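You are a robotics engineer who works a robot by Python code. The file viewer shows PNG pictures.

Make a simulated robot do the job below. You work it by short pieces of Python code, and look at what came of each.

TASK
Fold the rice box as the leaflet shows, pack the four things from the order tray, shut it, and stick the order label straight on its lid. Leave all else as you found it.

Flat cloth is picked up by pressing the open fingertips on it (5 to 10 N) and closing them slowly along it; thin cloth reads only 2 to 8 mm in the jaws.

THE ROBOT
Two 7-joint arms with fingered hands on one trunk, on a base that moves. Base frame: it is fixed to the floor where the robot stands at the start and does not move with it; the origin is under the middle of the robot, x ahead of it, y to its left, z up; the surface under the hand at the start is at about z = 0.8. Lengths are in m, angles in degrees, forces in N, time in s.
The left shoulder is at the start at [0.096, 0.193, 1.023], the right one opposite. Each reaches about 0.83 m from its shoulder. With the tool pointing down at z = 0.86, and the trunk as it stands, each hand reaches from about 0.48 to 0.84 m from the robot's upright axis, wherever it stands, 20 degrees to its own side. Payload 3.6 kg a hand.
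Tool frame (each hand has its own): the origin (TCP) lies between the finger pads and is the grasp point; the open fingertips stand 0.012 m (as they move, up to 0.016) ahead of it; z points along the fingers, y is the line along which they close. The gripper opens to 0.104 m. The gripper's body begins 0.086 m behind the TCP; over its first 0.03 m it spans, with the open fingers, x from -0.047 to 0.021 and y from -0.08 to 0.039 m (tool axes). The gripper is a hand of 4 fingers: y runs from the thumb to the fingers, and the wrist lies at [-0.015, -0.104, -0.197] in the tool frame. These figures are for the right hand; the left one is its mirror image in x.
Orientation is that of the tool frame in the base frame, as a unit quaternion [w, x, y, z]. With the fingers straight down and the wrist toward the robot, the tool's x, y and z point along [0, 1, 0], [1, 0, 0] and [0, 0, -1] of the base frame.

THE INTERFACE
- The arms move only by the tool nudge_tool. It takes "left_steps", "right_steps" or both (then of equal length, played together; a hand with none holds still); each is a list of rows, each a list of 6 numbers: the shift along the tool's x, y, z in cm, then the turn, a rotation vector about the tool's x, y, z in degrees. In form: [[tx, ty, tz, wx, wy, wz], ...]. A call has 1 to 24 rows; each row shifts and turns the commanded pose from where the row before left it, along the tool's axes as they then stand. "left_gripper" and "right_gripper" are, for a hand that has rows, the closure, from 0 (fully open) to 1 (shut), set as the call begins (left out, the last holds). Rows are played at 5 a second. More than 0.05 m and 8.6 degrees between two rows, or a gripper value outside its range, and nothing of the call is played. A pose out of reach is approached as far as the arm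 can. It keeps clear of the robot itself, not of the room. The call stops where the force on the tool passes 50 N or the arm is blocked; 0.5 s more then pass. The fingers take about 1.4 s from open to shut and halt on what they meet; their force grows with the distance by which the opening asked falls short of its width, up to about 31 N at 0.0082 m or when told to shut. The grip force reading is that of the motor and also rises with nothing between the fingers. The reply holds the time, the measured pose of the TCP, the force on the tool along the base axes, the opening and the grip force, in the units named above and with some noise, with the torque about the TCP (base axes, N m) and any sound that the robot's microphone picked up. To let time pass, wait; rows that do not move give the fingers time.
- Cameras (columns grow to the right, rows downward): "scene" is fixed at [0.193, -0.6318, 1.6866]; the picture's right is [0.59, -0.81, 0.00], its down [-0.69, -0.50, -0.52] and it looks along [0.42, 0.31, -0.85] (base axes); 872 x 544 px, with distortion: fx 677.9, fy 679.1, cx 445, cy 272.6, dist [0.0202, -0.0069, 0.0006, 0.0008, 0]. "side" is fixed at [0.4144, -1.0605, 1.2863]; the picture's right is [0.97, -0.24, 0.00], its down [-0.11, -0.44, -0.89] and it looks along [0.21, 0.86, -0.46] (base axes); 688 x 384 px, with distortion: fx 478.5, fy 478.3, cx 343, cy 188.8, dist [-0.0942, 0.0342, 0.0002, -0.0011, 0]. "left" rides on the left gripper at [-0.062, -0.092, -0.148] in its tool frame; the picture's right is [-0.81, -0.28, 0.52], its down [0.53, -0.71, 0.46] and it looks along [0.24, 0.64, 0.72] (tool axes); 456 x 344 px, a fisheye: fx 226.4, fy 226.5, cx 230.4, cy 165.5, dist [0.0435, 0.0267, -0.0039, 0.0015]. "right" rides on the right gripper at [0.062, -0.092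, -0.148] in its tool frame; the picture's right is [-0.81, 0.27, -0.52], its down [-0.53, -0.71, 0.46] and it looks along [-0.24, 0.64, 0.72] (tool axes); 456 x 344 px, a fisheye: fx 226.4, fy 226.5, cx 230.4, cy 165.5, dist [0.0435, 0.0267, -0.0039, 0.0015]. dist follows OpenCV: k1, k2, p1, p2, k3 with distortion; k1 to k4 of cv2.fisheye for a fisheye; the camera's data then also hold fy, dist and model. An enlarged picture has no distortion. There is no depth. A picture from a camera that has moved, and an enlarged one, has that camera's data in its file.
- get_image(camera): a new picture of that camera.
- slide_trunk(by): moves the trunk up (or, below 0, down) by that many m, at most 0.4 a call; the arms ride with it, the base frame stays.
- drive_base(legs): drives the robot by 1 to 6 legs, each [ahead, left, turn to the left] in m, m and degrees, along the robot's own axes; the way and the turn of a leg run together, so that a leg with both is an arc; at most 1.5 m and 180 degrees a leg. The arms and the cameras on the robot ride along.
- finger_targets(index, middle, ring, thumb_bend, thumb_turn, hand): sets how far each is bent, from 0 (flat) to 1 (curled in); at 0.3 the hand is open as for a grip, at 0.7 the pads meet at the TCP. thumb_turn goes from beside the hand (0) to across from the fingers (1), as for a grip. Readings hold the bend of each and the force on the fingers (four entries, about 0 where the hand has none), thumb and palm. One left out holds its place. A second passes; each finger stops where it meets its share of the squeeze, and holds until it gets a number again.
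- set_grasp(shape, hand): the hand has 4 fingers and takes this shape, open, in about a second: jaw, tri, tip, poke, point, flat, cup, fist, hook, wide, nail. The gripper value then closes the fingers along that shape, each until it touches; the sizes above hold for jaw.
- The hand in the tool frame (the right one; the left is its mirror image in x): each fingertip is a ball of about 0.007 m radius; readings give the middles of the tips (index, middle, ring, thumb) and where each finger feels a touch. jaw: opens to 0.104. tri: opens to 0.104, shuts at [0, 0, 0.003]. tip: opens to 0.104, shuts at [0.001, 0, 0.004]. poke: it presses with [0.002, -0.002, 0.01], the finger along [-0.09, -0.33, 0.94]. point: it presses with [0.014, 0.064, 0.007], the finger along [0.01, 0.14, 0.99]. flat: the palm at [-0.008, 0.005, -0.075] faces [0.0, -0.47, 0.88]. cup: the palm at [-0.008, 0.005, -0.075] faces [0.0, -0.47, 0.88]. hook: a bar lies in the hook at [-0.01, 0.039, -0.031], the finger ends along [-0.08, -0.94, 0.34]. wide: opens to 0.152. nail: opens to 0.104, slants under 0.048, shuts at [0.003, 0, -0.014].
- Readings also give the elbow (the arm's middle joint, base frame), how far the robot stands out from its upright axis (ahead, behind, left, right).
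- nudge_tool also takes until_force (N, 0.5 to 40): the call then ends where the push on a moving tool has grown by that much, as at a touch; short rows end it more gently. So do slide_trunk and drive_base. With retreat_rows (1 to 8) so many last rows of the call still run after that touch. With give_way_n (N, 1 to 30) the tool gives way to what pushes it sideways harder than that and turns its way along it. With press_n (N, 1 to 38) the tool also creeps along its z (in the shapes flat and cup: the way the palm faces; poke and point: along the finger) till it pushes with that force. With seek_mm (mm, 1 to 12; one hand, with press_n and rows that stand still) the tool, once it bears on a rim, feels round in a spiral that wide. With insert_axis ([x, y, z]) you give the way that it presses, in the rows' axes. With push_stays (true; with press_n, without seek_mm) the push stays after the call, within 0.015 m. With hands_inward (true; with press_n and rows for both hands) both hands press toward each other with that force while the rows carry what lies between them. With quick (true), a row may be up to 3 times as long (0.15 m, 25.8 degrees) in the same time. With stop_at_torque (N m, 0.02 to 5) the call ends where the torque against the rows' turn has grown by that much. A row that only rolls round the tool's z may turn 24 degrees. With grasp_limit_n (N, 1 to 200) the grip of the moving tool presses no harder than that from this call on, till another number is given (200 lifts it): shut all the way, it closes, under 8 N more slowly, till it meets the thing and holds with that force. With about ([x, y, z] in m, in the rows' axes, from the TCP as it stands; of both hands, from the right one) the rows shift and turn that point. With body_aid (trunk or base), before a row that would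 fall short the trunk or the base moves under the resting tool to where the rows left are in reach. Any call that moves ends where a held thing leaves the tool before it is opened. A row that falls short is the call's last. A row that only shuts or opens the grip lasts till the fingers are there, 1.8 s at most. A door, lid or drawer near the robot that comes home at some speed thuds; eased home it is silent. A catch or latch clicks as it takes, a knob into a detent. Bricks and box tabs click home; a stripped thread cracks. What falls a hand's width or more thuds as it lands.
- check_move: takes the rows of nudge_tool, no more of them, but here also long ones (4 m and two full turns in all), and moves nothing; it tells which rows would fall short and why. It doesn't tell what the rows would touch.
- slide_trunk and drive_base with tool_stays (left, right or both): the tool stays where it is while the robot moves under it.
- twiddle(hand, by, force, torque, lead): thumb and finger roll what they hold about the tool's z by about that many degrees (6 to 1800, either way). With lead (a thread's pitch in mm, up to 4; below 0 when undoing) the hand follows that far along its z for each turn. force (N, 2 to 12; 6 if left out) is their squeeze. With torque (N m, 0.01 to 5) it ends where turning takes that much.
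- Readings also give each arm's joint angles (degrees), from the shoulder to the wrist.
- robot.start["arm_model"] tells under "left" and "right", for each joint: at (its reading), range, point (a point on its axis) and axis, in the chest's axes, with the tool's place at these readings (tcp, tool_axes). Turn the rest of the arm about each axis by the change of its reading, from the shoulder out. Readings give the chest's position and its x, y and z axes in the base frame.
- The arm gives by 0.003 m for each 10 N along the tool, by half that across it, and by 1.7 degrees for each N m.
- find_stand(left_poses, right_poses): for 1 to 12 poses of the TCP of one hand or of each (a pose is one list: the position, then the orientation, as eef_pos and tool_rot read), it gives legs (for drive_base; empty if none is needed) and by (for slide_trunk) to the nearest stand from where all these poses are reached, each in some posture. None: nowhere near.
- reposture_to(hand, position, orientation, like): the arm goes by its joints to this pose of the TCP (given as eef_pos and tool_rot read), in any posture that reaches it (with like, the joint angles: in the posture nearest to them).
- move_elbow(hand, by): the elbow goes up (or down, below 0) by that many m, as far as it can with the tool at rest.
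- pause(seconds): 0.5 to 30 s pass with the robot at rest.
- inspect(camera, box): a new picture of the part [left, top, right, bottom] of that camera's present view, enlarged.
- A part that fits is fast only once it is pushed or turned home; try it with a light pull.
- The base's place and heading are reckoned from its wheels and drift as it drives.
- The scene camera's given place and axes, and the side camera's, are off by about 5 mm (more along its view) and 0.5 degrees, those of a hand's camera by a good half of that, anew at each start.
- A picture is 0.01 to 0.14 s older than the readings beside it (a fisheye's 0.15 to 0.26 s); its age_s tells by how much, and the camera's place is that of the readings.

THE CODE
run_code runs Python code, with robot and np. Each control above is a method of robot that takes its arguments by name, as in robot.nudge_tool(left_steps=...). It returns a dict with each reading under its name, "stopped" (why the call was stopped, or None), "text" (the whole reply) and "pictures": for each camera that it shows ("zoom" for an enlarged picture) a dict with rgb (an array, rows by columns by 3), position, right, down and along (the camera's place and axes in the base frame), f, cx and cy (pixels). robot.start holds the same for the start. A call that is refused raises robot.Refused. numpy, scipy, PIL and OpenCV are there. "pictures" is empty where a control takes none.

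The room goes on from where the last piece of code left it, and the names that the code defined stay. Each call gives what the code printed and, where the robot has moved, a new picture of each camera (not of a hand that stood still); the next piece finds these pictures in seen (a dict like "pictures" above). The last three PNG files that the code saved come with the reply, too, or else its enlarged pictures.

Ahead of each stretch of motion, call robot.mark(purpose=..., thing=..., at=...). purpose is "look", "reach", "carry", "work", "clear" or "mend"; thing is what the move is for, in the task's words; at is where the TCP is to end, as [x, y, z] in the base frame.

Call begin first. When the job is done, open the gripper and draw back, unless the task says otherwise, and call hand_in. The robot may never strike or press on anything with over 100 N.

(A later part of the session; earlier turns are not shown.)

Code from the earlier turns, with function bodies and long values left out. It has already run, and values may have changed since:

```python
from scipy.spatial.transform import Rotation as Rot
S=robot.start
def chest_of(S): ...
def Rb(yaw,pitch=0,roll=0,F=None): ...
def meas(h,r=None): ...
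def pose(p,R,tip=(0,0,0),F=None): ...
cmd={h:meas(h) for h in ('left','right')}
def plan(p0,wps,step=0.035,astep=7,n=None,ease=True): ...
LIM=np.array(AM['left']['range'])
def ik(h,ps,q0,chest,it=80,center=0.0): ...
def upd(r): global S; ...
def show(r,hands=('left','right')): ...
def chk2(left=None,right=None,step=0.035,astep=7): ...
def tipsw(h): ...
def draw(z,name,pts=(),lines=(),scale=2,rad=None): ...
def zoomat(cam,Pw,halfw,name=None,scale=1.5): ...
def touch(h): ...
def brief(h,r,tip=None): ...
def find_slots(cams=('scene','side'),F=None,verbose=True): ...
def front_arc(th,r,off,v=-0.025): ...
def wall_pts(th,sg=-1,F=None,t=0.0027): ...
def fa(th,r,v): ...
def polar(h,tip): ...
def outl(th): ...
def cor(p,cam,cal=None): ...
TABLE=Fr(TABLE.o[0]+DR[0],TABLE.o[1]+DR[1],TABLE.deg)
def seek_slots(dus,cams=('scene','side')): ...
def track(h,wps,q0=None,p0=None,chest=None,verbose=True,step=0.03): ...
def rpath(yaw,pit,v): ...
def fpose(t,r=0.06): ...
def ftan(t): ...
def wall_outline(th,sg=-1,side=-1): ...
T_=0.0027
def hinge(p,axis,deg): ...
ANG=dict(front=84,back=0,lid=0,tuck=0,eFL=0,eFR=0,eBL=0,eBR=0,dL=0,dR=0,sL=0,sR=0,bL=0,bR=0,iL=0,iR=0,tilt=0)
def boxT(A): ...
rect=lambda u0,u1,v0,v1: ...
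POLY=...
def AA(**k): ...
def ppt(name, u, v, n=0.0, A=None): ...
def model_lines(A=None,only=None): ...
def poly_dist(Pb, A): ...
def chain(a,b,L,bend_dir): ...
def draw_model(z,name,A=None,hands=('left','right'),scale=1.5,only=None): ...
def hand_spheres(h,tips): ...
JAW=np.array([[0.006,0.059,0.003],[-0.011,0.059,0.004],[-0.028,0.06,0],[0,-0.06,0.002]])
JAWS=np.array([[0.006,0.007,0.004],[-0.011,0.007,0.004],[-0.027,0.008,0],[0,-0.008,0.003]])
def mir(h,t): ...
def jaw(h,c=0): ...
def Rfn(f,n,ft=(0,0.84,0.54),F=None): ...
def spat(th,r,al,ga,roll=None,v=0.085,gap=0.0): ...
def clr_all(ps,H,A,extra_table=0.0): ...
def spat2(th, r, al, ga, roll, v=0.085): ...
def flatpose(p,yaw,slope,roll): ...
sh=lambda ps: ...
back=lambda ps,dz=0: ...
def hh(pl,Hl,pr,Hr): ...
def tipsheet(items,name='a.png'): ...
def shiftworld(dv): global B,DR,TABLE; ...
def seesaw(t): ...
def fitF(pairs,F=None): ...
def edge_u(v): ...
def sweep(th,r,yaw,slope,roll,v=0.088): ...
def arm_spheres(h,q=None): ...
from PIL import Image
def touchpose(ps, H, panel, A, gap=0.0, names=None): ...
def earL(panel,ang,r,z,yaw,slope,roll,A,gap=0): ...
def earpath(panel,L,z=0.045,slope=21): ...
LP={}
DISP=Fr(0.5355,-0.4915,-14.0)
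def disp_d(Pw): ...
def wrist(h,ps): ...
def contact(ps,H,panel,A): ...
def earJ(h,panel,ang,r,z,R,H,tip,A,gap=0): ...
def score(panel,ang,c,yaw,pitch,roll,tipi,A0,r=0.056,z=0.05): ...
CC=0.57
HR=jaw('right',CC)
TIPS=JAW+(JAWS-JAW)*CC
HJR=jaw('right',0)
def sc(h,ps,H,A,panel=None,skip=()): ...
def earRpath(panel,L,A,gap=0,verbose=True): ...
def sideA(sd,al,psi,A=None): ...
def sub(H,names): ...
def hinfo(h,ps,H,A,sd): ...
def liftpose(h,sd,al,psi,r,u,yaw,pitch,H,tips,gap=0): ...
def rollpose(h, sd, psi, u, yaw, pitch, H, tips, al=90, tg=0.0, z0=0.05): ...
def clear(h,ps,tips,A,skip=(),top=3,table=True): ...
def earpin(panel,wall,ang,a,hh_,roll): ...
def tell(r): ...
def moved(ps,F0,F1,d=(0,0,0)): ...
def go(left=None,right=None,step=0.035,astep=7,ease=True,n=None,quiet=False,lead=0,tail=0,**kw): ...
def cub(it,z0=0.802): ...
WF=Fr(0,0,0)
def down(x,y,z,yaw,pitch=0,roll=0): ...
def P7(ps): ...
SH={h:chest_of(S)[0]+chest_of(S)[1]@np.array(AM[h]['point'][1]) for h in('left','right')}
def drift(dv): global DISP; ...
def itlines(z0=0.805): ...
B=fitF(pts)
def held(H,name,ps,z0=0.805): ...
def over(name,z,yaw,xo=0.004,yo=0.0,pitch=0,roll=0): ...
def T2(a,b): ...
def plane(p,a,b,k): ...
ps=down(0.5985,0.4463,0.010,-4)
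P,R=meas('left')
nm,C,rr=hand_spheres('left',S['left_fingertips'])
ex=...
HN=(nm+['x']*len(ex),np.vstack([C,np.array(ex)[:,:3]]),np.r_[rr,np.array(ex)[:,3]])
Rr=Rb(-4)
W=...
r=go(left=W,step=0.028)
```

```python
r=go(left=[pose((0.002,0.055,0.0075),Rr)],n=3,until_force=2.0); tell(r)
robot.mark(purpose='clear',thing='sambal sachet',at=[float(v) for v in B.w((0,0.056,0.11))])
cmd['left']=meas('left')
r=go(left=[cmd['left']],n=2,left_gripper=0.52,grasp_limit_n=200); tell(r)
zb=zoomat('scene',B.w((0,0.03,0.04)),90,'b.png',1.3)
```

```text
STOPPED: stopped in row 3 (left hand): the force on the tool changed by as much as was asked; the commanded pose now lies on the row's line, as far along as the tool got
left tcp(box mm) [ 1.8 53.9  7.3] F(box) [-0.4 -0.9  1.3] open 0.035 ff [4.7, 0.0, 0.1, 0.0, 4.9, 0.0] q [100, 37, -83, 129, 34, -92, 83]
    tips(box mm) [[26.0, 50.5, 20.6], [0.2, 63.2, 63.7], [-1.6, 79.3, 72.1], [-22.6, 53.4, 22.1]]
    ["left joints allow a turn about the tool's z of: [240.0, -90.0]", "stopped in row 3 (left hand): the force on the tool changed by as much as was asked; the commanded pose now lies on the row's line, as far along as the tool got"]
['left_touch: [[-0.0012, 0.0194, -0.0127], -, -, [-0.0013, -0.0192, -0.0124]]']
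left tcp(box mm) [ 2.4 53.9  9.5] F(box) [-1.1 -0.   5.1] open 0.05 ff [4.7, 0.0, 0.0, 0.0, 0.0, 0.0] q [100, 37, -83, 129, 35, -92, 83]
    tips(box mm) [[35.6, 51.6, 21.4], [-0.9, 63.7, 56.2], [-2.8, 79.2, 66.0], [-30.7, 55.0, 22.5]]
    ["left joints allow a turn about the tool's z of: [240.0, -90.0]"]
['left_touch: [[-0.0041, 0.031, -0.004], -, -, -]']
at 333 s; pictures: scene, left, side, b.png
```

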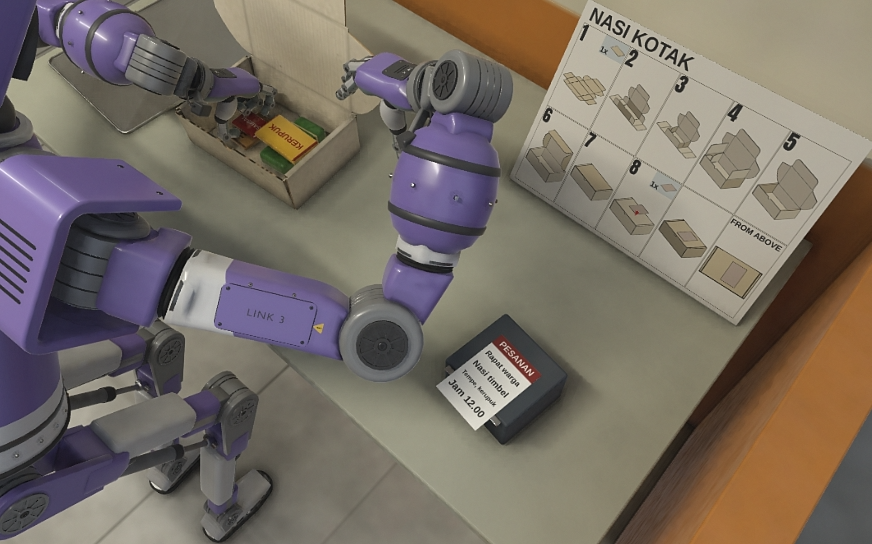

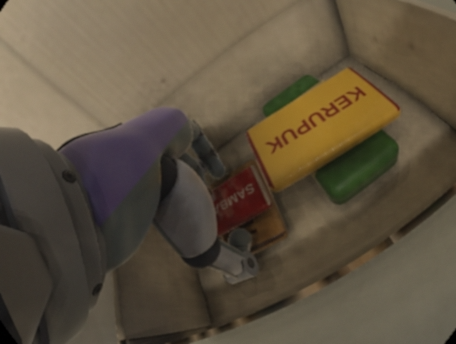

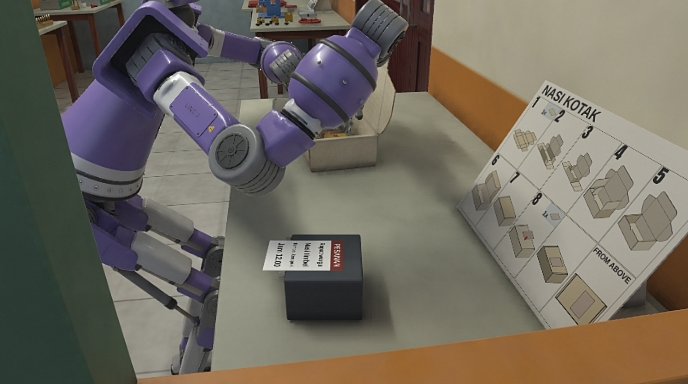

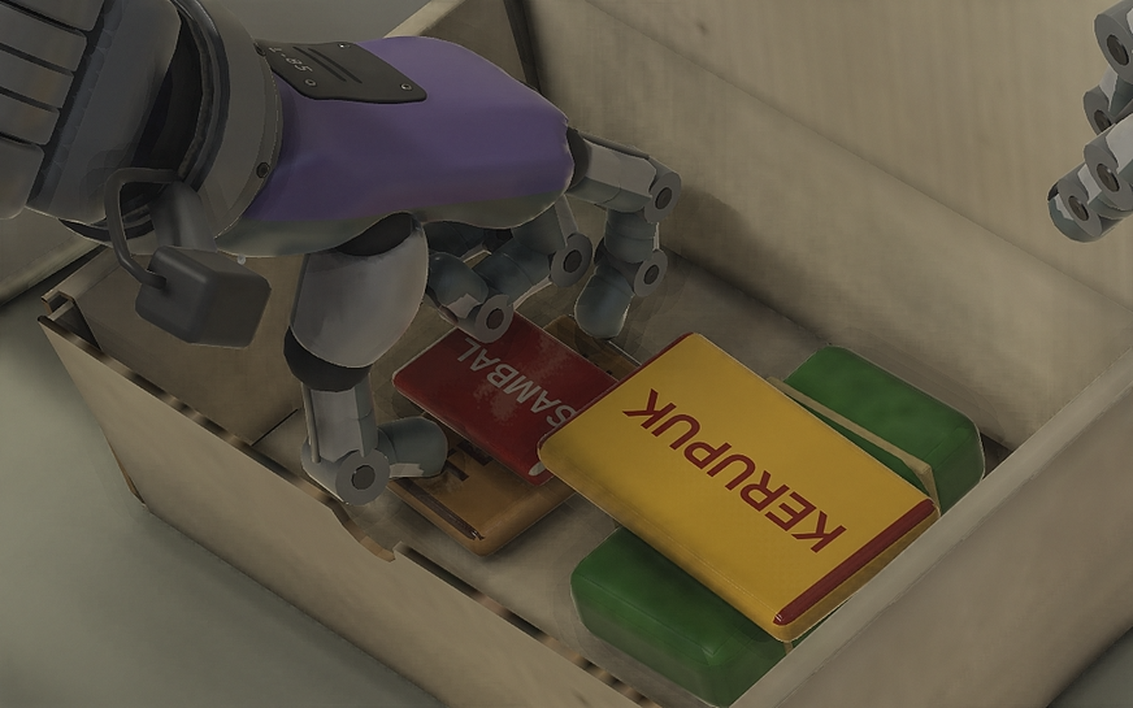

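```python
print({k:np.round(POLY[k],4).tolist() for k in('lid','tuck','dR','back','front')})
print(LIM.tolist(),T_,ANG)
print({k:S[k] for k in S if k.startswith(('trunk','chest','robot','stands'))})
zb=zoomat('scene',B.w((0.09,-0.10,0.17)),130,'b.png',1.3)
draw_model(zb,'a.png',scale=1.3,hands=())
```

```text
{'lid': [[0.156, -0.112], [0.308, -0.112], [0.308, 0.112], [0.156, 0.112]], 'tuck': [[0.308, -0.107], [0.362, -0.107], [0.376, -0.101], [0.381, -0.088], [0.381, 0.088], [0.376, 0.101], [0.362, 0.107], [0.308, 0.107]], 'dR': [[0.159, -0.111], [0.161, -0.125], [0.17, -0.14], [0.19, -0.16], [0.223, -0.181], [0.279, -0.181], [0.303, -0.111]], 'back': [[0.079, -0.121], [0.156, -0.121], [0.156, 0.121], [0.079, 0.121]], 'front': [[-0.157, -0.121], [-0.079, -0.121], [-0.079, 0.121], [-0.157, 0.121]]}
[[-66.0, 170.0], [-23.0, 147.0], [-147.0, 147.0], [2.0, 144.0], [-164.0, 164.0], [-115.0, 115.0], [-172.0, 172.0]] 0.0027 {'front': 85, 'back': 85.5, 'lid': -1, 'tuck': -6, 'eFL': 90, 'eFR': 90, 'eBL': 90, 'eBR': 90, 'dL': 0, 'dR': 0, 'sL': 90, 'sR': 90, 'bL': 90, 'bR': 90, 'iL': 90, 'iR': 90, 'tilt': 0}
{'trunk travel left (down, up)': [-0.317, 0.219], 'robot x, y, heading': [0.2191, 0.0847, -0.2], 'stands out': [0.53, 0.281, 0.422, 0.536], 'chest position': [0.2822, 0.0849, 1.098], 'chest axes': [[0.8352, -0.0013, -0.55], [0.0016, 1.0, 0.0], [0.55, -0.0009, 0.8352]]}
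at 333 s; pictures: b.png, a.png
```

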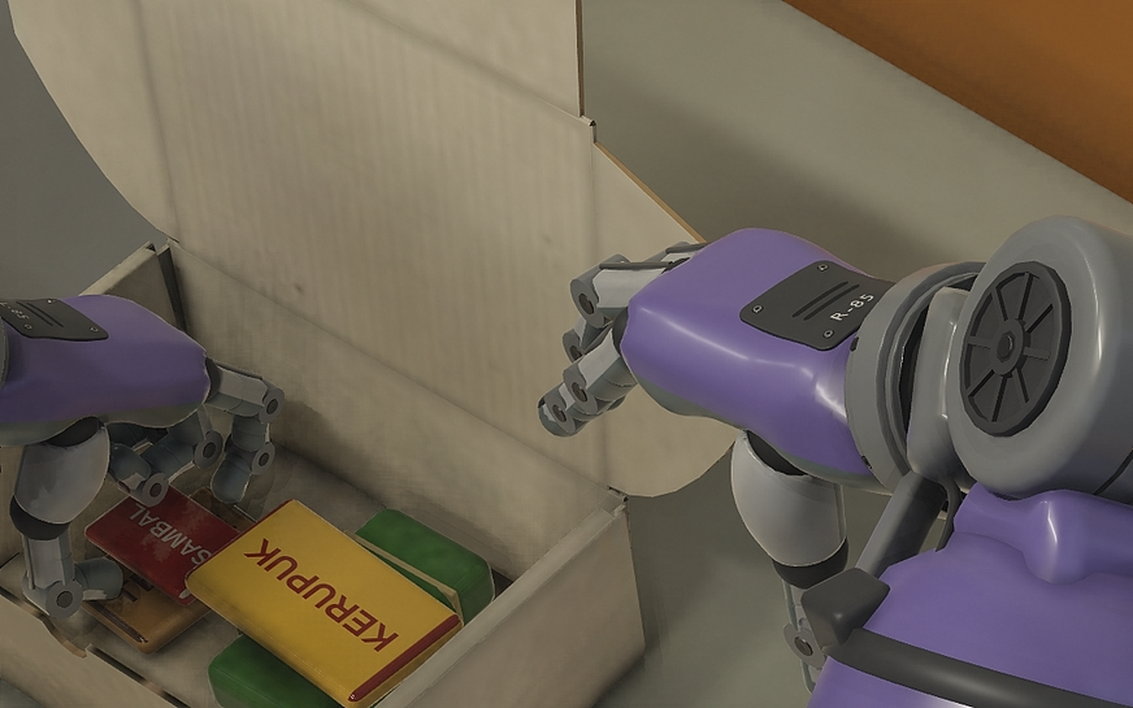

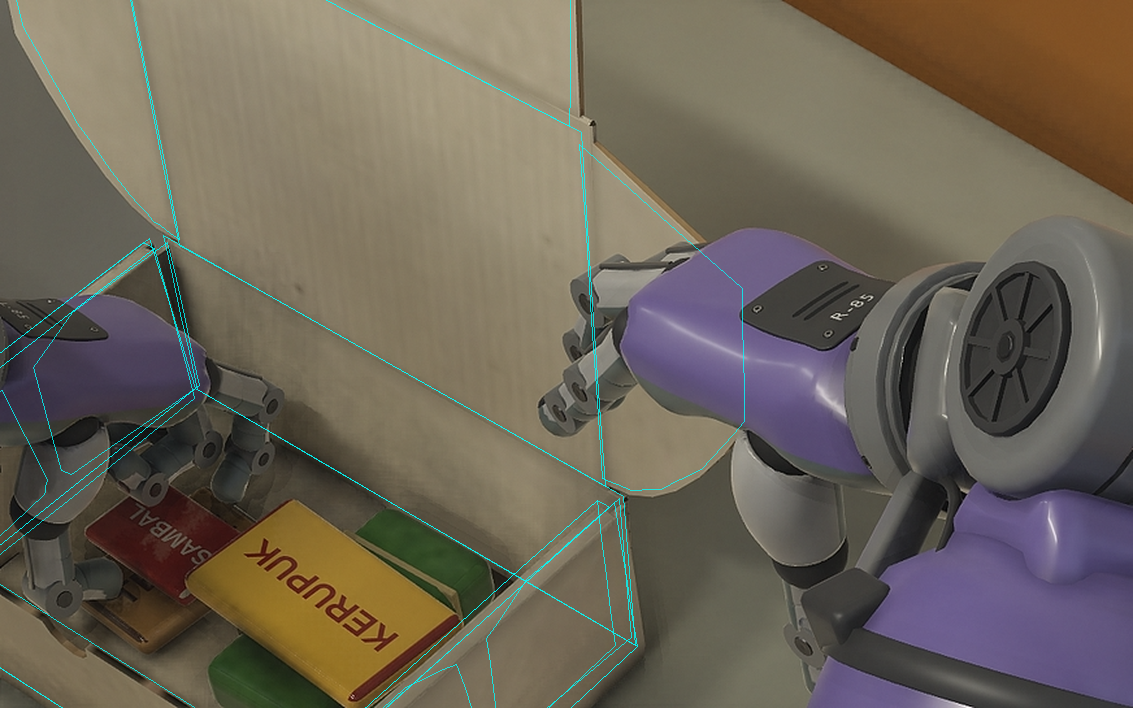

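```python
zc=zoomat('scene',B.w((0.08,-0.125,0.09)),40,'a.png',1.3)
z6=robot.inspect(camera='scene',box=[510,115,680,250])['pictures']['zoom']
Image.fromarray(z6['rgb']).resize((int(z6['rgb'].shape[1]*1.5),int(z6['rgb'].shape[0]*1.5)),Image.LANCZOS).save('b.png')
zs=zoomat('side',B.w((0.07,-0.12,0.13)),60,'c.png',1.5)
```

```text
at 333 s; pictures: a.png, b.png, c.png
```

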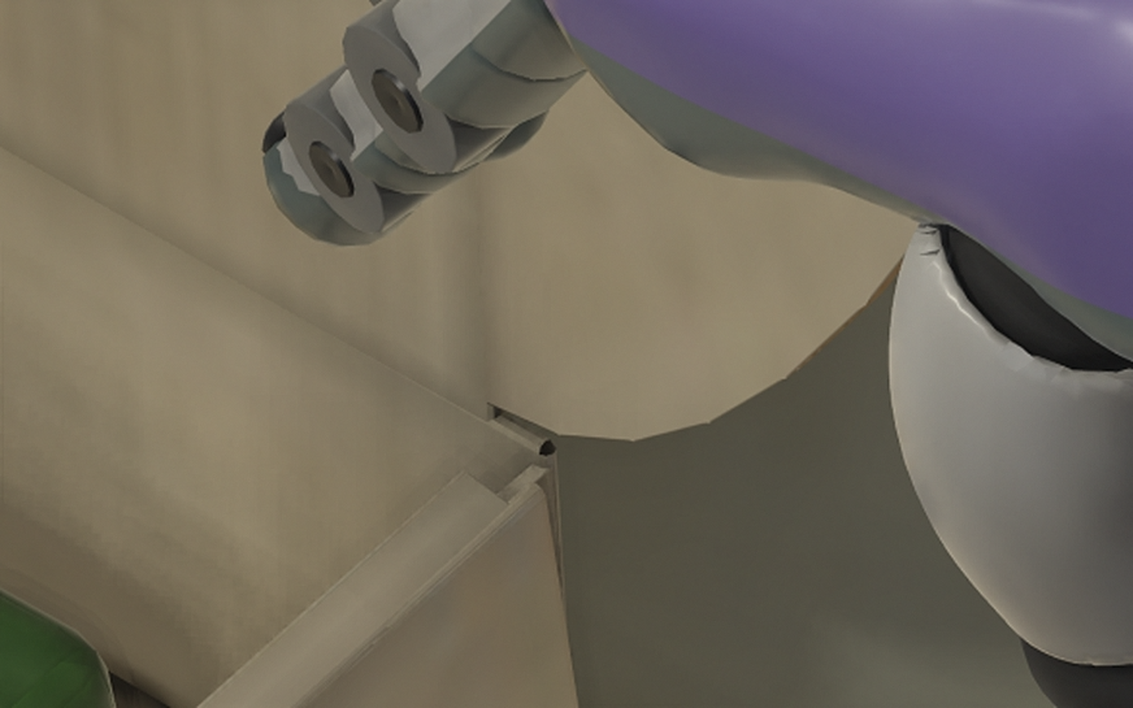

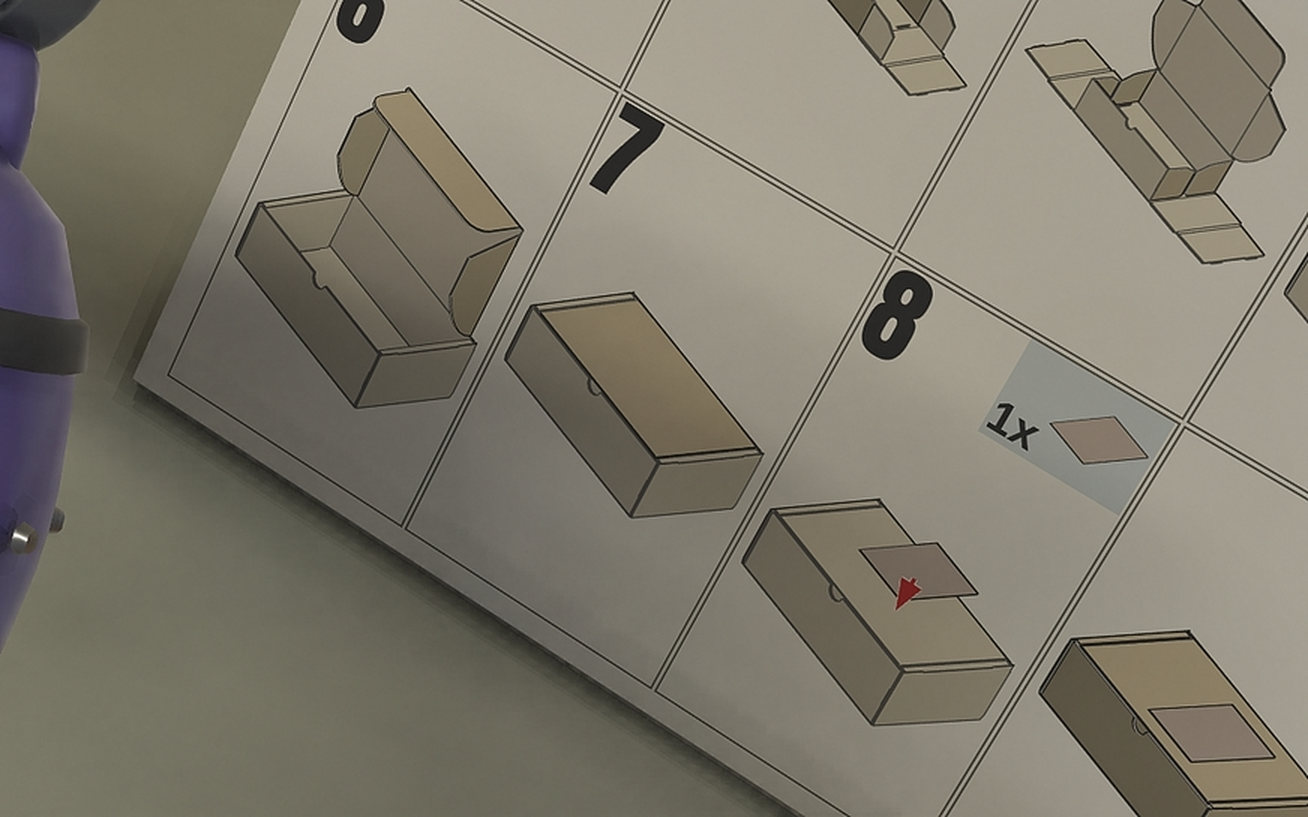

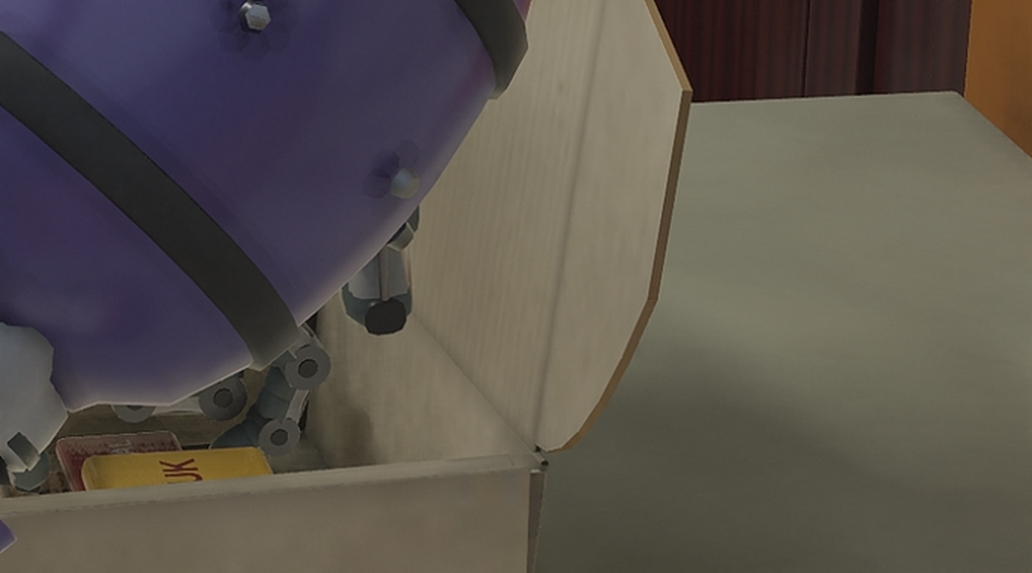

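```python
ANG['lid']=-2
POLY['dR']=[[0.159,-0.111],[0.160,-0.123],[0.166,-0.137],[0.176,-0.151],[0.191,-0.165],[0.223,-0.181],[0.279,-0.181],[0.303,-0.111]]
POLY['dL']=[[a,-b] for a,b in POLY['dR']][::-1]
def dustJ(h,ang,r,s,R,H,tip,A=None,gap=0):
    pn='dR' if h=='right' else 'dL'; sv=-1 if h=='right' else 1
    A=dict(A or ANG); A[pn]=ang
    p=ppt(pn,0.156+s,sv*(0.111+r),-0.01,A)
    return touchpose(pose(p,R,tip),H,pn,A,gap),A
def dsc(h,ps,H,A):
    pn='dR' if h=='right' else 'dL'; nm,q=contact(ps,H,pn,A)
    return [nm,'s',int(q[0]-156),'r',int(abs(q[1])-111),clear(h,ps,H,A,skip=(pn,),top=2),'w',round(float(np.linalg.norm(wrist(h,ps)-SH[h])),3)]
print(TIPS,CC)
def Rhs(psi,tilt,h='right',roll=0):  # handshake: tool z heading psi (toward the box's middle positive), tilted down
    sg=1 if h=='right' else -1
    a=np.radians(psi*sg+B.deg); t=np.radians(tilt)
    zz=np.array([np.cos(a)*np.cos(t),np.sin(a)*np.cos(t),-np.sin(t)]); yy=sg*np.array([np.sin(a),-np.cos(a),0]); xx=np.cross(yy,zz)
    return np.c_[xx,yy,zz]@Rot.from_euler('z',roll*sg,degrees=True).as_matrix()
tipsR=JAW+(JAWS-JAW)*CC
ch=chest_of(S)
for name,Rf in [('ear80,35',lambda a:Rb(80,35)),('ear70,50',lambda a:Rb(70,50)),('ear60,45',lambda a:Rb(60,45)),('hs90,25',lambda a:Rhs(90,25)),('hs75,25',lambda a:Rhs(75,25)),('hs80,40,r30',lambda a:Rhs(80,40,roll=30)),('hs80,40,r-30',lambda a:Rhs(80,40,roll=-30))]:
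    print(name); q=np.array(S['right_joint angles'])
    for a in (0,45,90,138):
        ps_,A=dustJ('right',a,0.045,0.045,Rf(a),HR,tipsR[1])
        q,e,pts=ik('right',ps_,q,ch,center=0.15)
        print('  ',a,dsc('right',ps_,HR,A),round(e,3),q.round().astype(int).tolist(),round(pts[3][2],2))
```

```text
[[ 0.006    0.02936  0.00357]
 [-0.011    0.02936  0.004  ]
 [-0.02743  0.03036  0.     ]
 [ 0.      -0.03036  0.00257]] 0.57
ear80,35
   0 ['idx1', 's', 93, 'r', 69, [(35, 'lid', 'idx2'), (50, 'back', 'idx3')], 'w', 0.515] 0.0 [77, 37, -15, 74, 109, -86, -66] 0.92
   45 ['idx2', 's', 62, 'r', 54, [(36, 'lid', 'mid2'), (49, 'bR', 'idx3')], 'w', 0.469] 0.0 [66, 44, -10, 89, 114, -82, -61] 0.91
   90 ['mid3', 's', 63, 'r', 46, [(27, 'lid', 'ring2'), (38, 'bR', 'mid3')], 'w', 0.425] 0.0 [60, 46, -10, 102, 114, -76, -55] 0.9
   138 ['ring2', 's', 69, 'r', 36, [(12, 'sR', 'th3'), (13, 'bR', 'th3')], 'w', 0.411] 0.0 [62, 44, -14, 105, 110, -72, -51] 0.9
ear70,50
   0 ['idx1', 's', 83, 'r', 76, [(38, 'lid', 'idx2'), (51, 'back', 'idx3')], 'w', 0.495] 0.0 [63, 33, -3, 81, 113, -75, -69] 0.87
   45 ['idx2', 's', 62, 'r', 56, [(41, 'lid', 'mid2'), (46, 'bR', 'idx3')], 'w', 0.445] 0.0 [50, 38, 3, 96, 117, -72, -64] 0.86
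   90 ['idx3', 's', 43, 'r', 61, [(27, 'sR', 'th3'), (28, 'bR', 'th3')], 'w', 0.402] 0.0 [44, 38, 3, 107, 114, -65, -60] 0.85
   138 ['ring3', 's', 50, 'r', 30, [(-8, 'bR', 'th3'), (-6, 'sR', 'th3')], 'w', 0.391] 0.0 [46, 36, -3, 110, 110, -61, -57] 0.85
ear60,45
   0 ['idx1', 's', 87, 'r', 75, [(42, 'lid', 'idx2'), (56, 'back', 'idx3')], 'w', 0.458] 0.0 [58, 36, -3, 92, 104, -63, -58] 0.87
   45 ['idx2', 's', 62, 'r', 52, [(40, 'lid', 'mid2'), (45, 'bR', 'idx3')], 'w', 0.401] 0.0 [44, 41, 4, 108, 107, -60, -53] 0.86
   90 ['idx2', 's', 62, 'r', 63, [(30, 'sR', 'th3'), (31, 'bR', 'th3')], 'w', 0.357] 0.0 [38, 42, 4, 118, 103, -55, -47] 0.86
   138 ['mid2', 's', 64, 'r', 48, [(-5, 'bR', 'th3'), (-2, 'iR', 'th3')], 'w', 0.346] 0.0 [42, 41, -4, 121, 96, -49, -41] 0.86
hs90,25
   0 ['th2', 's', 65, 'r', 71, [(36, 'lid', 'th3'), (52, 'back', 'th3')], 'w', 0.45] 0.0 [66, 47, -21, 95, 94, -50, 34] 0.92
   45 ['idx3', 's', 60, 'r', 41, [(34, 'lid', 'idx3'), (43, 'sR', 'ring3')], 'w', 0.355] 0.0 [44, 62, -9, 119, 96, -40, 44] 0.94
   90 ['idx3', 's', 60, 'r', 47, [(28, 'bR', 'ring3'), (29, 'sR', 'ring3')], 'w', 0.322] 0.0 [41, 64, -10, 127, 88, -36, 54] 0.95
   138 ['mid2', 's', 51, 'r', 28, [(13, 'lid', 'mid1'), (28, 'bR', 'ring3')], 'w', 0.312] 0.0 [50, 59, -19, 129, 75, -38, 66] 0.93
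hs75,25
   0 ['th1', 's', 75, 'r', 72, [(39, 'lid', 'th3'), (57, 'back', 'th3')], 'w', 0.414] 0.0 [62, 46, -22, 105, 67, -42, 63] 0.9
   45 ['idx3', 's', 61, 'r', 40, [(33, 'lid', 'idx3'), (43, 'bR', 'ring3')], 'w', 0.299] 0.0 [36, 60, -6, 132, 58, -38, 82] 0.93
   90 ['idx3', 's', 61, 'r', 45, [(28, 'bR', 'ring3'), (29, 'sR', 'ring3')], 'w', 0.269] 0.0 [35, 57, -6, 138, 50, -42, 88] 0.92
   138 ['idx3', 's', 61, 'r', 50, [(20, 'lid', 'mid2'), (28, 'bR', 'ring3')], 'w', 0.263] 0.0 [44, 49, -15, 140, 41, -50, 93] 0.89
hs80,40,r30
   0 ['th1', 's', 132, 'r', 73, [(27, 'lid', 'th2'), (54, 'tuck', 'th1')], 'w', 0.416] 0.0 [84, 44, -34, 104, 59, -79, 93] 0.96
   45 ['th3', 's', 71, 'r', 54, [(46, 'lid', 'th3'), (70, 'bR', 'th3')], 'w', 0.357] 0.0 [76, 57, -27, 119, 66, -77, 97] 0.97
   90 ['idx3', 's', 58, 'r', 36, [(29, 'lid', 'idx3'), (33, 'bR', 'ring3')], 'w', 0.289] 0.0 [78, 56, -31, 134, 61, -84, 114] 0.97
   138 ['idx3', 's', 58, 'r', 45, [(21, 'lid', 'idx2'), (30, 'bR', 'ring3')], 'w', 0.286] 0.0 [83, 50, -38, 135, 57, -87, 119] 0.97
hs80,40,r-30
   0 ['th2', 's', 36, 'r', 65, [(38, 'back', 'th3'), (39, 'sR', 'th3')], 'w', 0.426] 0.0 [59, 45, -14, 101, 89, -48, 8] 0.9
   45 ['idx3', 's', 56, 'r', 43, [(36, 'lid', 'idx3'), (41, 'bR', 'th3')], 'w', 0.348] 0.0 [40, 56, -3, 121, 90, -41, 16] 0.91
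   90 ['idx3', 's', 56, 'r', 53, [(25, 'bR', 'th3'), (26, 'sR', 'th3')], 'w', 0.311] 0.0 [35, 57, -2, 129, 81, -38, 26] 0.92
   138 ['mid2', 's', 59, 'r', 34, [(17, 'lid', 'ring2'), (30, 'bR', 'th3')], 'w', 0.299] 0.0 [44, 53, -13, 132, 67, -40, 38] 0.9
at 333 s; pictures: none, as the robot has not moved
```

```python
FN=[f+str(k) for f in('idx','mid','ring') for k in(1,2,3)]
def dustJ(h,ang,r,s,R,H,tip,A=None,gap=0):
    pn='dR' if h=='right' else 'dL'; sv=-1 if h=='right' else 1
    A=dict(A or ANG); A[pn]=ang
    p=ppt(pn,0.156+s,sv*(0.111+r),-0.01,A)
    return touchpose(pose(p,R,tip),H,pn,A,gap,names=FN),A
def chs(dx,dz=0): c=chest_of(S); return (c[0]+np.array([dx,0,dz]),c[1])
def seq(h,PS,chx,q0=None,lab=None):
    q=np.array(q0 if q0 is not None else S[h+'_joint angles'],float)
    for i,p_ in enumerate(PS):
        if i:
            for m_ in plan(PS[i-1],[p_],0.04,10,ease=False)[:-1]: q,e,pts=ik(h,m_,q,chx,it=30,center=0.15)
        q,e,pts=ik(h,p_,q,chx,center=0.15)
        print('   ',lab[i] if lab else i,'e %.3f'%e,q.round().astype(int).tolist(),'elbow',pts[3].round(2),'wrist',wrist(h,p_).round(2))
    return q
HO=HJR; tO=JAW[1]
print(hh if not callable(hh) else '')
for a in (0,25,45,70,90,115,138):
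    ps_,A=dustJ('right',a,0.045,0.036,Rhs(85,20),HJR,JAW[1]); print(a,(B.b(ps_[0])*1000).round(),dsc('right',ps_,HJR,A))
# tuck poses for the left hand
def tuckpin(phi,th,r=0.055,v=-0.02,lag=0):
    A=AA(lid=phi,tuck=th,dL=92,dR=92); p=ppt('tuck',0.308+r,v,-T_/2,A)
    return pose(p,Rb(0,A['back']-90+phi+th+lag),(0,0,0.003)),A
def tuckpush(phi,th,pitch,r=0.048,v=-0.02,c=0.57,gap=0,yaw=0):
    A=AA(lid=phi,tuck=th,dL=92,dR=92); H=jaw('left',c); p=ppt('tuck',0.308+r,v,-0.01,A)
    return touchpose(pose(p,Rb(yaw,pitch),mir('left',(JAW+(JAWS-JAW)*c)[1])),H,'tuck',A,gap,names=FN),A,H
for dx in (0,-0.12):
    print('dx',dx)
    PS=[tuckpin(-2,-6,lag=12)[0],tuckpin(-2,45,lag=12)[0],tuckpin(-2,90,lag=12)[0],tuckpush(20,97,80,c=0)[0],tuckpush(45,97,65)[0],tuckpush(66,97,55)[0],tuckpush(76,97,50)[0]]
    seq('left',PS,chs(dx))
    PS=[dustJ('right',a,0.045,0.036,Rhs(85,20),HJR,JAW[1])[0] for a in (0,90,138)]
    seq('right',PS,chs(dx))
```

```text
0 [  49. -151.  125.] ['idx2', 's', 65, 'r', 73, [(34, 'lid', 'idx3'), (37, 'bR', 'th3')], 'w', 0.354]
25 [  23. -152.  128.] ['idx3', 's', 52, 'r', 41, [(33, 'lid', 'idx3'), (39, 'sR', 'ring3')], 'w', 0.331]
45 [   9. -148.  129.] ['idx3', 's', 52, 'r', 43, [(35, 'lid', 'idx3'), (36, 'sR', 'ring3')], 'w', 0.316]
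70 [  -7. -135.  131.] ['idx3', 's', 52, 'r', 45, [(27, 'bR', 'ring3'), (27, 'sR', 'ring3')], 'w', 0.297]
90 [ -14. -121.  132.] ['idx3', 's', 52, 'r', 46, [(18, 'bR', 'ring3'), (18, 'sR', 'ring3')], 'w', 0.284]
115 [-16. -99. 132.] ['idx3', 's', 52, 'r', 48, [(14, 'bR', 'ring3'), (16, 'iR', 'ring3')], 'w', 0.275]
138 [ -9. -81. 131.] ['idx3', 's', 52, 'r', 50, [(19, 'bR', 'ring3'), (20, 'iR', 'ring3')], 'w', 0.276]
dx 0
    0 e 0.000 [136, 13, -69, 85, 65, -102, 65] elbow [0.6  0.32 1.16] wrist [0.69 0.07 1.28]
    1 e 0.000 [140, 19, -97, 131, 18, -109, 103] elbow [0.59 0.35 1.17] wrist [0.52 0.07 1.12]
    2 e 0.000 [92, 21, -95, 119, -77, -96, 83] elbow [0.55 0.36 0.93] wrist [0.53 0.07 0.92]
    3 e 0.000 [64, 17, -85, 126, -84, -87, 71] elbow [0.46 0.34 0.83] wrist [0.44 0.06 0.89]
    4 e 0.000 [49, 12, -81, 136, -81, -86, 55] elbow [0.39 0.31 0.79] wrist [0.38 0.06 0.93]
    5 e 0.000 [37, 12, -79, 136, -81, -83, 55] elbow [0.32 0.31 0.78] wrist [0.36 0.06 0.92]
    6 e 0.000 [32, 12, -76, 135, -79, -82, 56] elbow [0.3  0.31 0.78] wrist [0.36 0.06 0.91]
    0 e 0.000 [39, 60, -9, 119, 92, -32, 47] elbow [ 0.34 -0.38  0.93] wrist [ 0.6  -0.25  0.98]
    1 e 0.000 [23, 66, -2, 135, 77, -24, 66] elbow [ 0.31 -0.39  0.96] wrist [ 0.54 -0.22  0.99]
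    2 e 0.000 [35, 57, -11, 137, 61, -33, 77] elbow [ 0.33 -0.37  0.91] wrist [ 0.54 -0.18  0.98]
dx -0.12
    0 e 0.000 [137, -2, -69, 41, 59, -86, 40] elbow [0.48 0.24 1.17] wrist [0.69 0.07 1.28]
    1 e 0.000 [124, 20, -84, 108, 5, -88, 84] elbow [0.48 0.36 1.09] wrist [0.52 0.07 1.12]
    2 e 0.000 [98, 18, -90, 97, -69, -86, 101] elbow [0.45 0.35 0.95] wrist [0.53 0.07 0.92]
    3 e 0.000 [80, 18, -83, 110, -68, -84, 86] elbow [0.4  0.35 0.88] wrist [0.44 0.06 0.89]
    4 e 0.000 [69, 16, -75, 124, -59, -86, 68] elbow [0.37 0.34 0.84] wrist [0.38 0.06 0.93]
    5 e 0.000 [59, 15, -72, 126, -58, -85, 64] elbow [0.32 0.33 0.81] wrist [0.36 0.06 0.92]
    6 e 0.000 [55, 14, -70, 125, -55, -84, 63] elbow [0.3  0.33 0.8 ] wrist [0.36 0.06 0.91]
    0 e 0.000 [66, 43, -21, 91, 93, -44, 36] elbow [ 0.33 -0.31  0.91] wrist [ 0.6  -0.25  0.98]
    1 e 0.000 [57, 51, -21, 110, 84, -38, 52] elbow [ 0.29 -0.34  0.91] wrist [ 0.54 -0.22  0.99]
    2 e 0.000 [61, 46, -26, 111, 73, -38, 61] elbow [ 0.31 -0.32  0.9 ] wrist [ 0.54 -0.18  0.98]
at 333 s; pictures: none, as the robot has not moved
```

```python
print(LP, TABLE.o, TABLE.deg, DISP.o, DISP.deg)
Ln=(LP['BL']+LP['BR'])/2; Lf=(LP['TL']+LP['TR'])/2; ax=(Lf-Ln)/np.linalg.norm(Lf-Ln); print(Ln,Lf,ax)
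for dx in (-0.10,-0.14):
    print('dx',dx)
    pk=(Ln+ax*0.010,Rb(-14,70,0,WF))
    PS=[pose((0.05,-0.16,0.10),Rhs(85,20)),(pk[0]+[-0.03,0.05,0.12],Rb(0,60,0,WF)),(pk[0]-ax*0.04,pk[1]),pk,(pk[0]+[0,0,0.08],pk[1]),pose((-0.047,-0.02,0.16),Rb(0,70)),pose((-0.047,-0.02,0.12),Rb(0,70))]
    seq('right',PS,chs(dx),q0=[66,43,-21,91,93,-44,36])
```

```text
{'TL': array([ 0.56866135, -0.46132663,  0.87575414]), 'TR': array([ 0.55044764, -0.53517749,  0.87561445]), 'BL': array([ 0.4578329 , -0.43370938,  0.8751364 ]), 'rL': array([ 0.55093382, -0.45700756,  0.87573794]), 'rR': array([ 0.53278633, -0.53036237,  0.87543506]), 'dFL': array([ 0.49462603, -0.42147827,  0.873095  ]), 'dBL': array([ 0.60000564, -0.44717128,  0.87281478]), 'dBR': array([ 0.57189038, -0.56131252,  0.87260978]), 'BR': array([ 0.44001068, -0.5079341 ,  0.8755356 ]), 'dFR': array([ 0.46647054, -0.53635773,  0.8735356 ])} [ 0.40563436 -0.0154407   0.8       ] -4.464732252027976 [ 0.5333 -0.4918  0.8   ] -14.0
[ 0.44892179 -0.47082174  0.875336  ] [ 0.55955449 -0.49825206  0.8756843 ] [ 0.97060651 -0.2406526   0.00305569]
dx -0.1
    0 e 0.000 [60, 45, -19, 94, 95, -43, 33] elbow [ 0.32 -0.32  0.9 ] wrist [ 0.6  -0.26  0.95]
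    1 e 0.000 [0, 22, 80, 122, 113, -51, -48] elbow [ 0.05 -0.25  0.85] wrist [ 0.21 -0.44  1.  ]
    2 e 0.000 [17, 3, 76, 108, 117, -54, -81] elbow [ 0.12 -0.15  0.79] wrist [ 0.2  -0.42  0.84]
    3 e 0.000 [20, 7, 72, 106, 114, -50, -82] elbow [ 0.14 -0.17  0.79] wrist [ 0.24 -0.43  0.85]
    4 e 0.000 [14, 13, 72, 116, 108, -41, -64] elbow [ 0.11 -0.21  0.8 ] wrist [ 0.24 -0.43  0.93]
    5 e 0.000 [17, -23, -23, 131, -36, -13, 4] elbow [0.14 0.02 0.81] wrist [0.41 0.04 0.93]
    6 e 0.000 [13, -23, -20, 126, -45, -4, 15] elbow [0.13 0.02 0.81] wrist [0.41 0.04 0.89]
dx -0.14
    0 e 0.000 [68, 40, -21, 83, 96, -46, 28] elbow [ 0.32 -0.3   0.9 ] wrist [ 0.6  -0.26  0.95]
    1 e 0.000 [0, 26, 73, 122, 110, -43, -46] elbow [ 0.02 -0.27  0.86] wrist [ 0.21 -0.44  1.  ]
    2 e 0.000 [17, 6, 70, 108, 116, -47, -83] elbow [ 0.08 -0.17  0.79] wrist [ 0.2  -0.42  0.84]
    3 e 0.000 [21, 9, 65, 104, 113, -44, -83] elbow [ 0.11 -0.18  0.79] wrist [ 0.24 -0.43  0.85]
    4 e 0.000 [15, 17, 65, 115, 105, -34, -63] elbow [ 0.08 -0.23  0.81] wrist [ 0.24 -0.43  0.93]
    5 e 0.000 [26, -22, -19, 125, -36, -15, 7] elbow [0.15 0.02 0.8 ] wrist [0.41 0.04 0.93]
    6 e 0.000 [22, -23, -16, 120, -44, -6, 16] elbow [0.13 0.02 0.8 ] wrist [0.41 0.04 0.89]
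at 333 s; pictures: none, as the robot has not moved
```

```python
cmd['left']=meas('left')
W=[pose((0.002,0.055,0.07),Rr),pose((-0.02,0.07,0.125),Rb(-4,0))]
r=go(left=W,step=0.03)
r=upd(robot.set_grasp(shape='jaw',hand='left'))
robot.mark(purpose='reach',thing='rice box lid flaps',at=[float(v) for v in B.w((-0.05,0.11,0.11))])
r=upd(robot.drive_base(legs=[[-0.12,0,0]],tool_stays='both')); show(r); print(S['robot x, y, heading'],S['chest position'])
zb=zoomat('scene',B.w((0.0,-0.05,0.12)),150,'b.png',1.3)
draw_model(zb,'a.png',scale=1.3,hands=())
draw(zb,'b.png',pts=list(tipsw('left'))+list(tipsw('right')),rad=0.007,scale=1.3)
```

```text
left tcp(box mm) [-18.7  71.  124.4] F(box) [ 0.5 -0.2 -0.2] open 0.0494 ff [0.1, 0.0, 0.0, 0.0, 0.0, 0.0] q [114, 39, -72, 137, 56, -103, 84]
    tips(box mm) [[13.0, 67.3, 137.4], [-22.2, 80.5, 171.1], [-23.9, 96.1, 181.1], [-51.9, 72.4, 137.2]]
    ["left joints allow a turn about the tool's z of: [250.0, -120.0]"]
left tcp(box mm) [-18.9  71.  123.7] F(box) [-0.7  0.8 -0.4] open 0.0973 ff [0.0, 0.0, 0.0, 0.0, 0.0, 0.1] q [114, 35, -72, 111, 52, -90, 66]
    tips(box mm) [[37.5, 61.4, 121.2], [40.0, 77.9, 119.7], [42.8, 93.1, 123.1], [-77.4, 75.4, 122.2]]
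right tcp(box mm) [  -5.3 -255.3  216.8] F(box) [-0.2  0.2  0.5] open 0.1033 ff [0.1, 0.0, 0.0, 0.1, 0.0, 0.0] q [102, 42, -22, 65, 102, -105, -56]
    tips(box mm) [[-2.1, -198.2, 232.5], [14.8, -200.2, 230.9], [30.2, -203.3, 235.1], [-14.4, -309.9, 197.0]]
[0.0932, 0.0861, 0.0] [0.1641, 0.085, 1.0981]
at 338 s; pictures: scene, left, side, a.png, b.png
```

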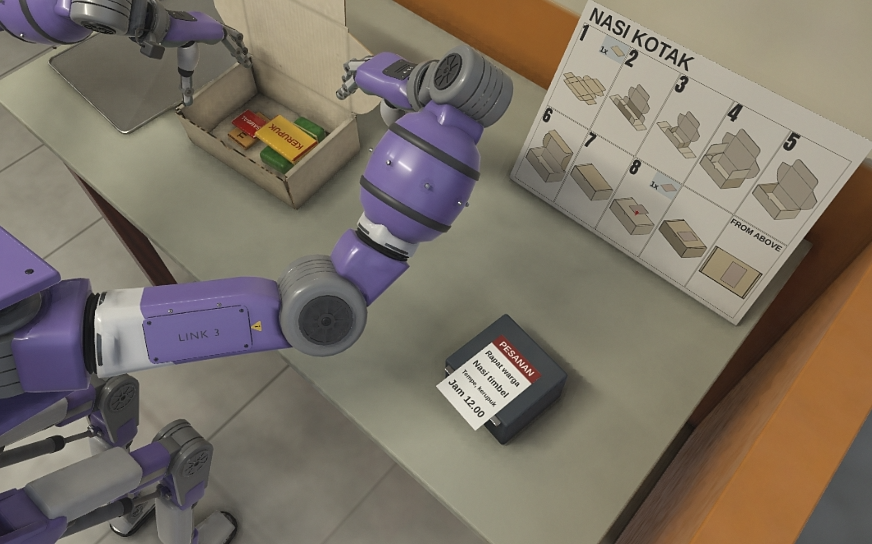

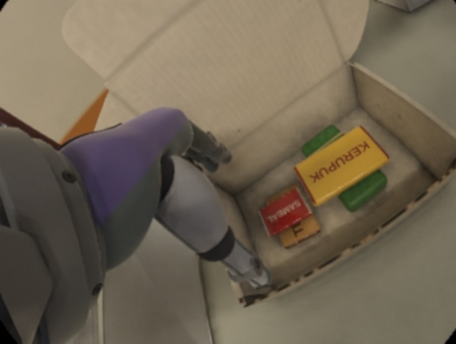

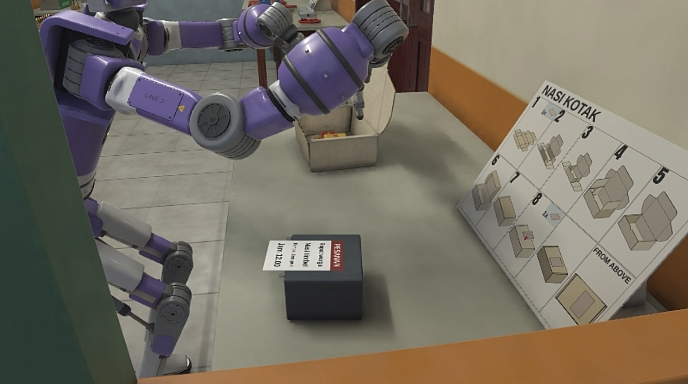

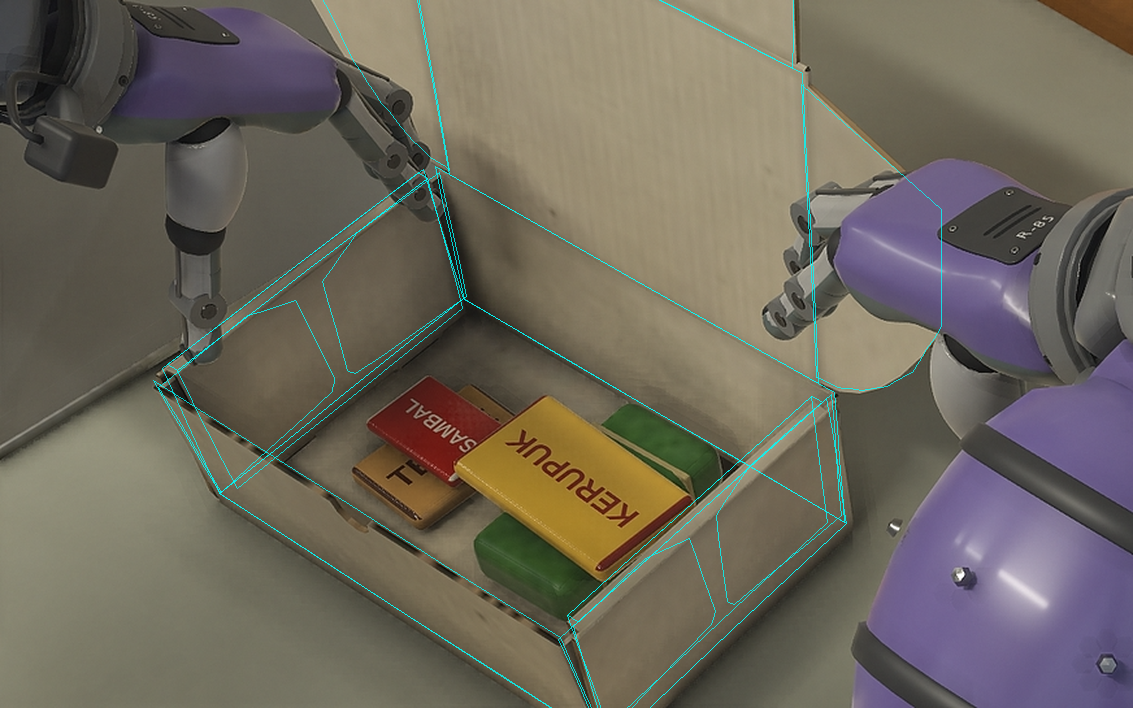

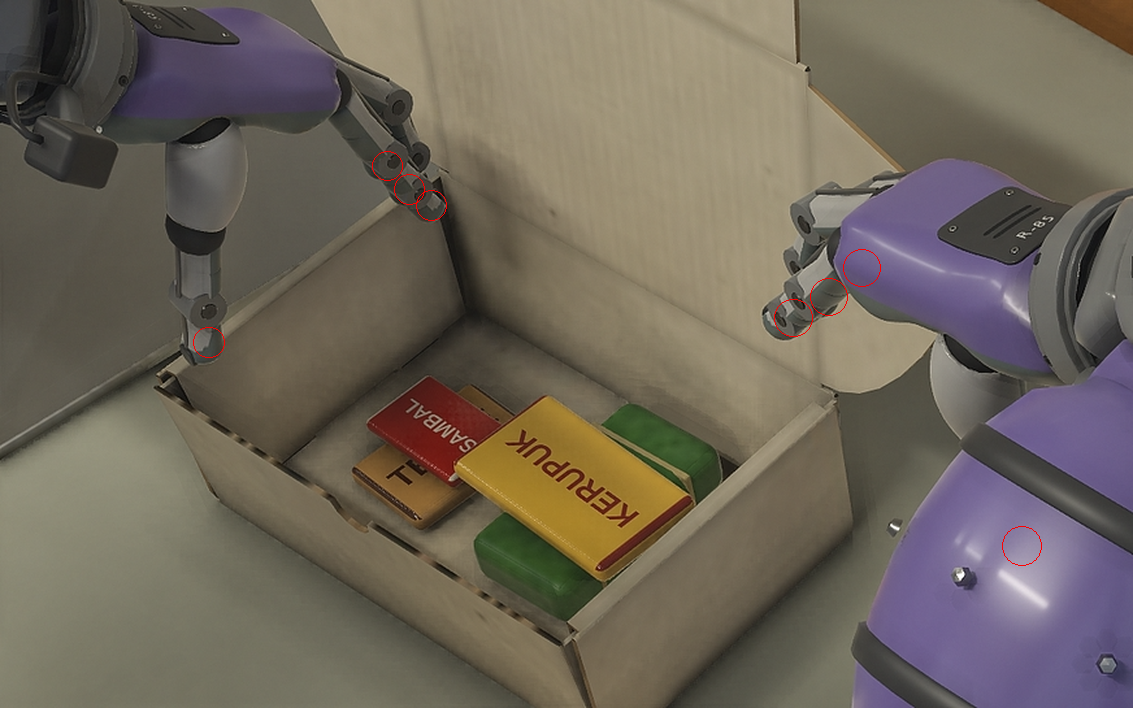

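```python
for h in('left','right'): SH[h]=SH[h]+np.array([-0.12,0,0]); cmd[h]=meas(h)
zl=zoomat('left',B.w((0.0,0.0,0.05)),120,'a.png',1.6); draw_model(zl,'a.png',scale=1.6,hands=(),only=('base','back','front','iL','iR','bL','bR','lid','dL','dR'))
zr=zoomat('right',B.w((0.0,-0.06,0.08)),120,'b.png',1.6); draw_model(zr,'b.png',scale=1.6,hands=(),only=('base','back','front','sR','bL','bR','lid','dL','dR'))
z=zoomat('scene',tipsw('left')[3],30,'c.png',1.0); draw(z,'c.png',pts=list(tipsw('left')),rad=0.007,scale=1.0)
```

```text
at 342 s; pictures: a.png, b.png, c.png
```

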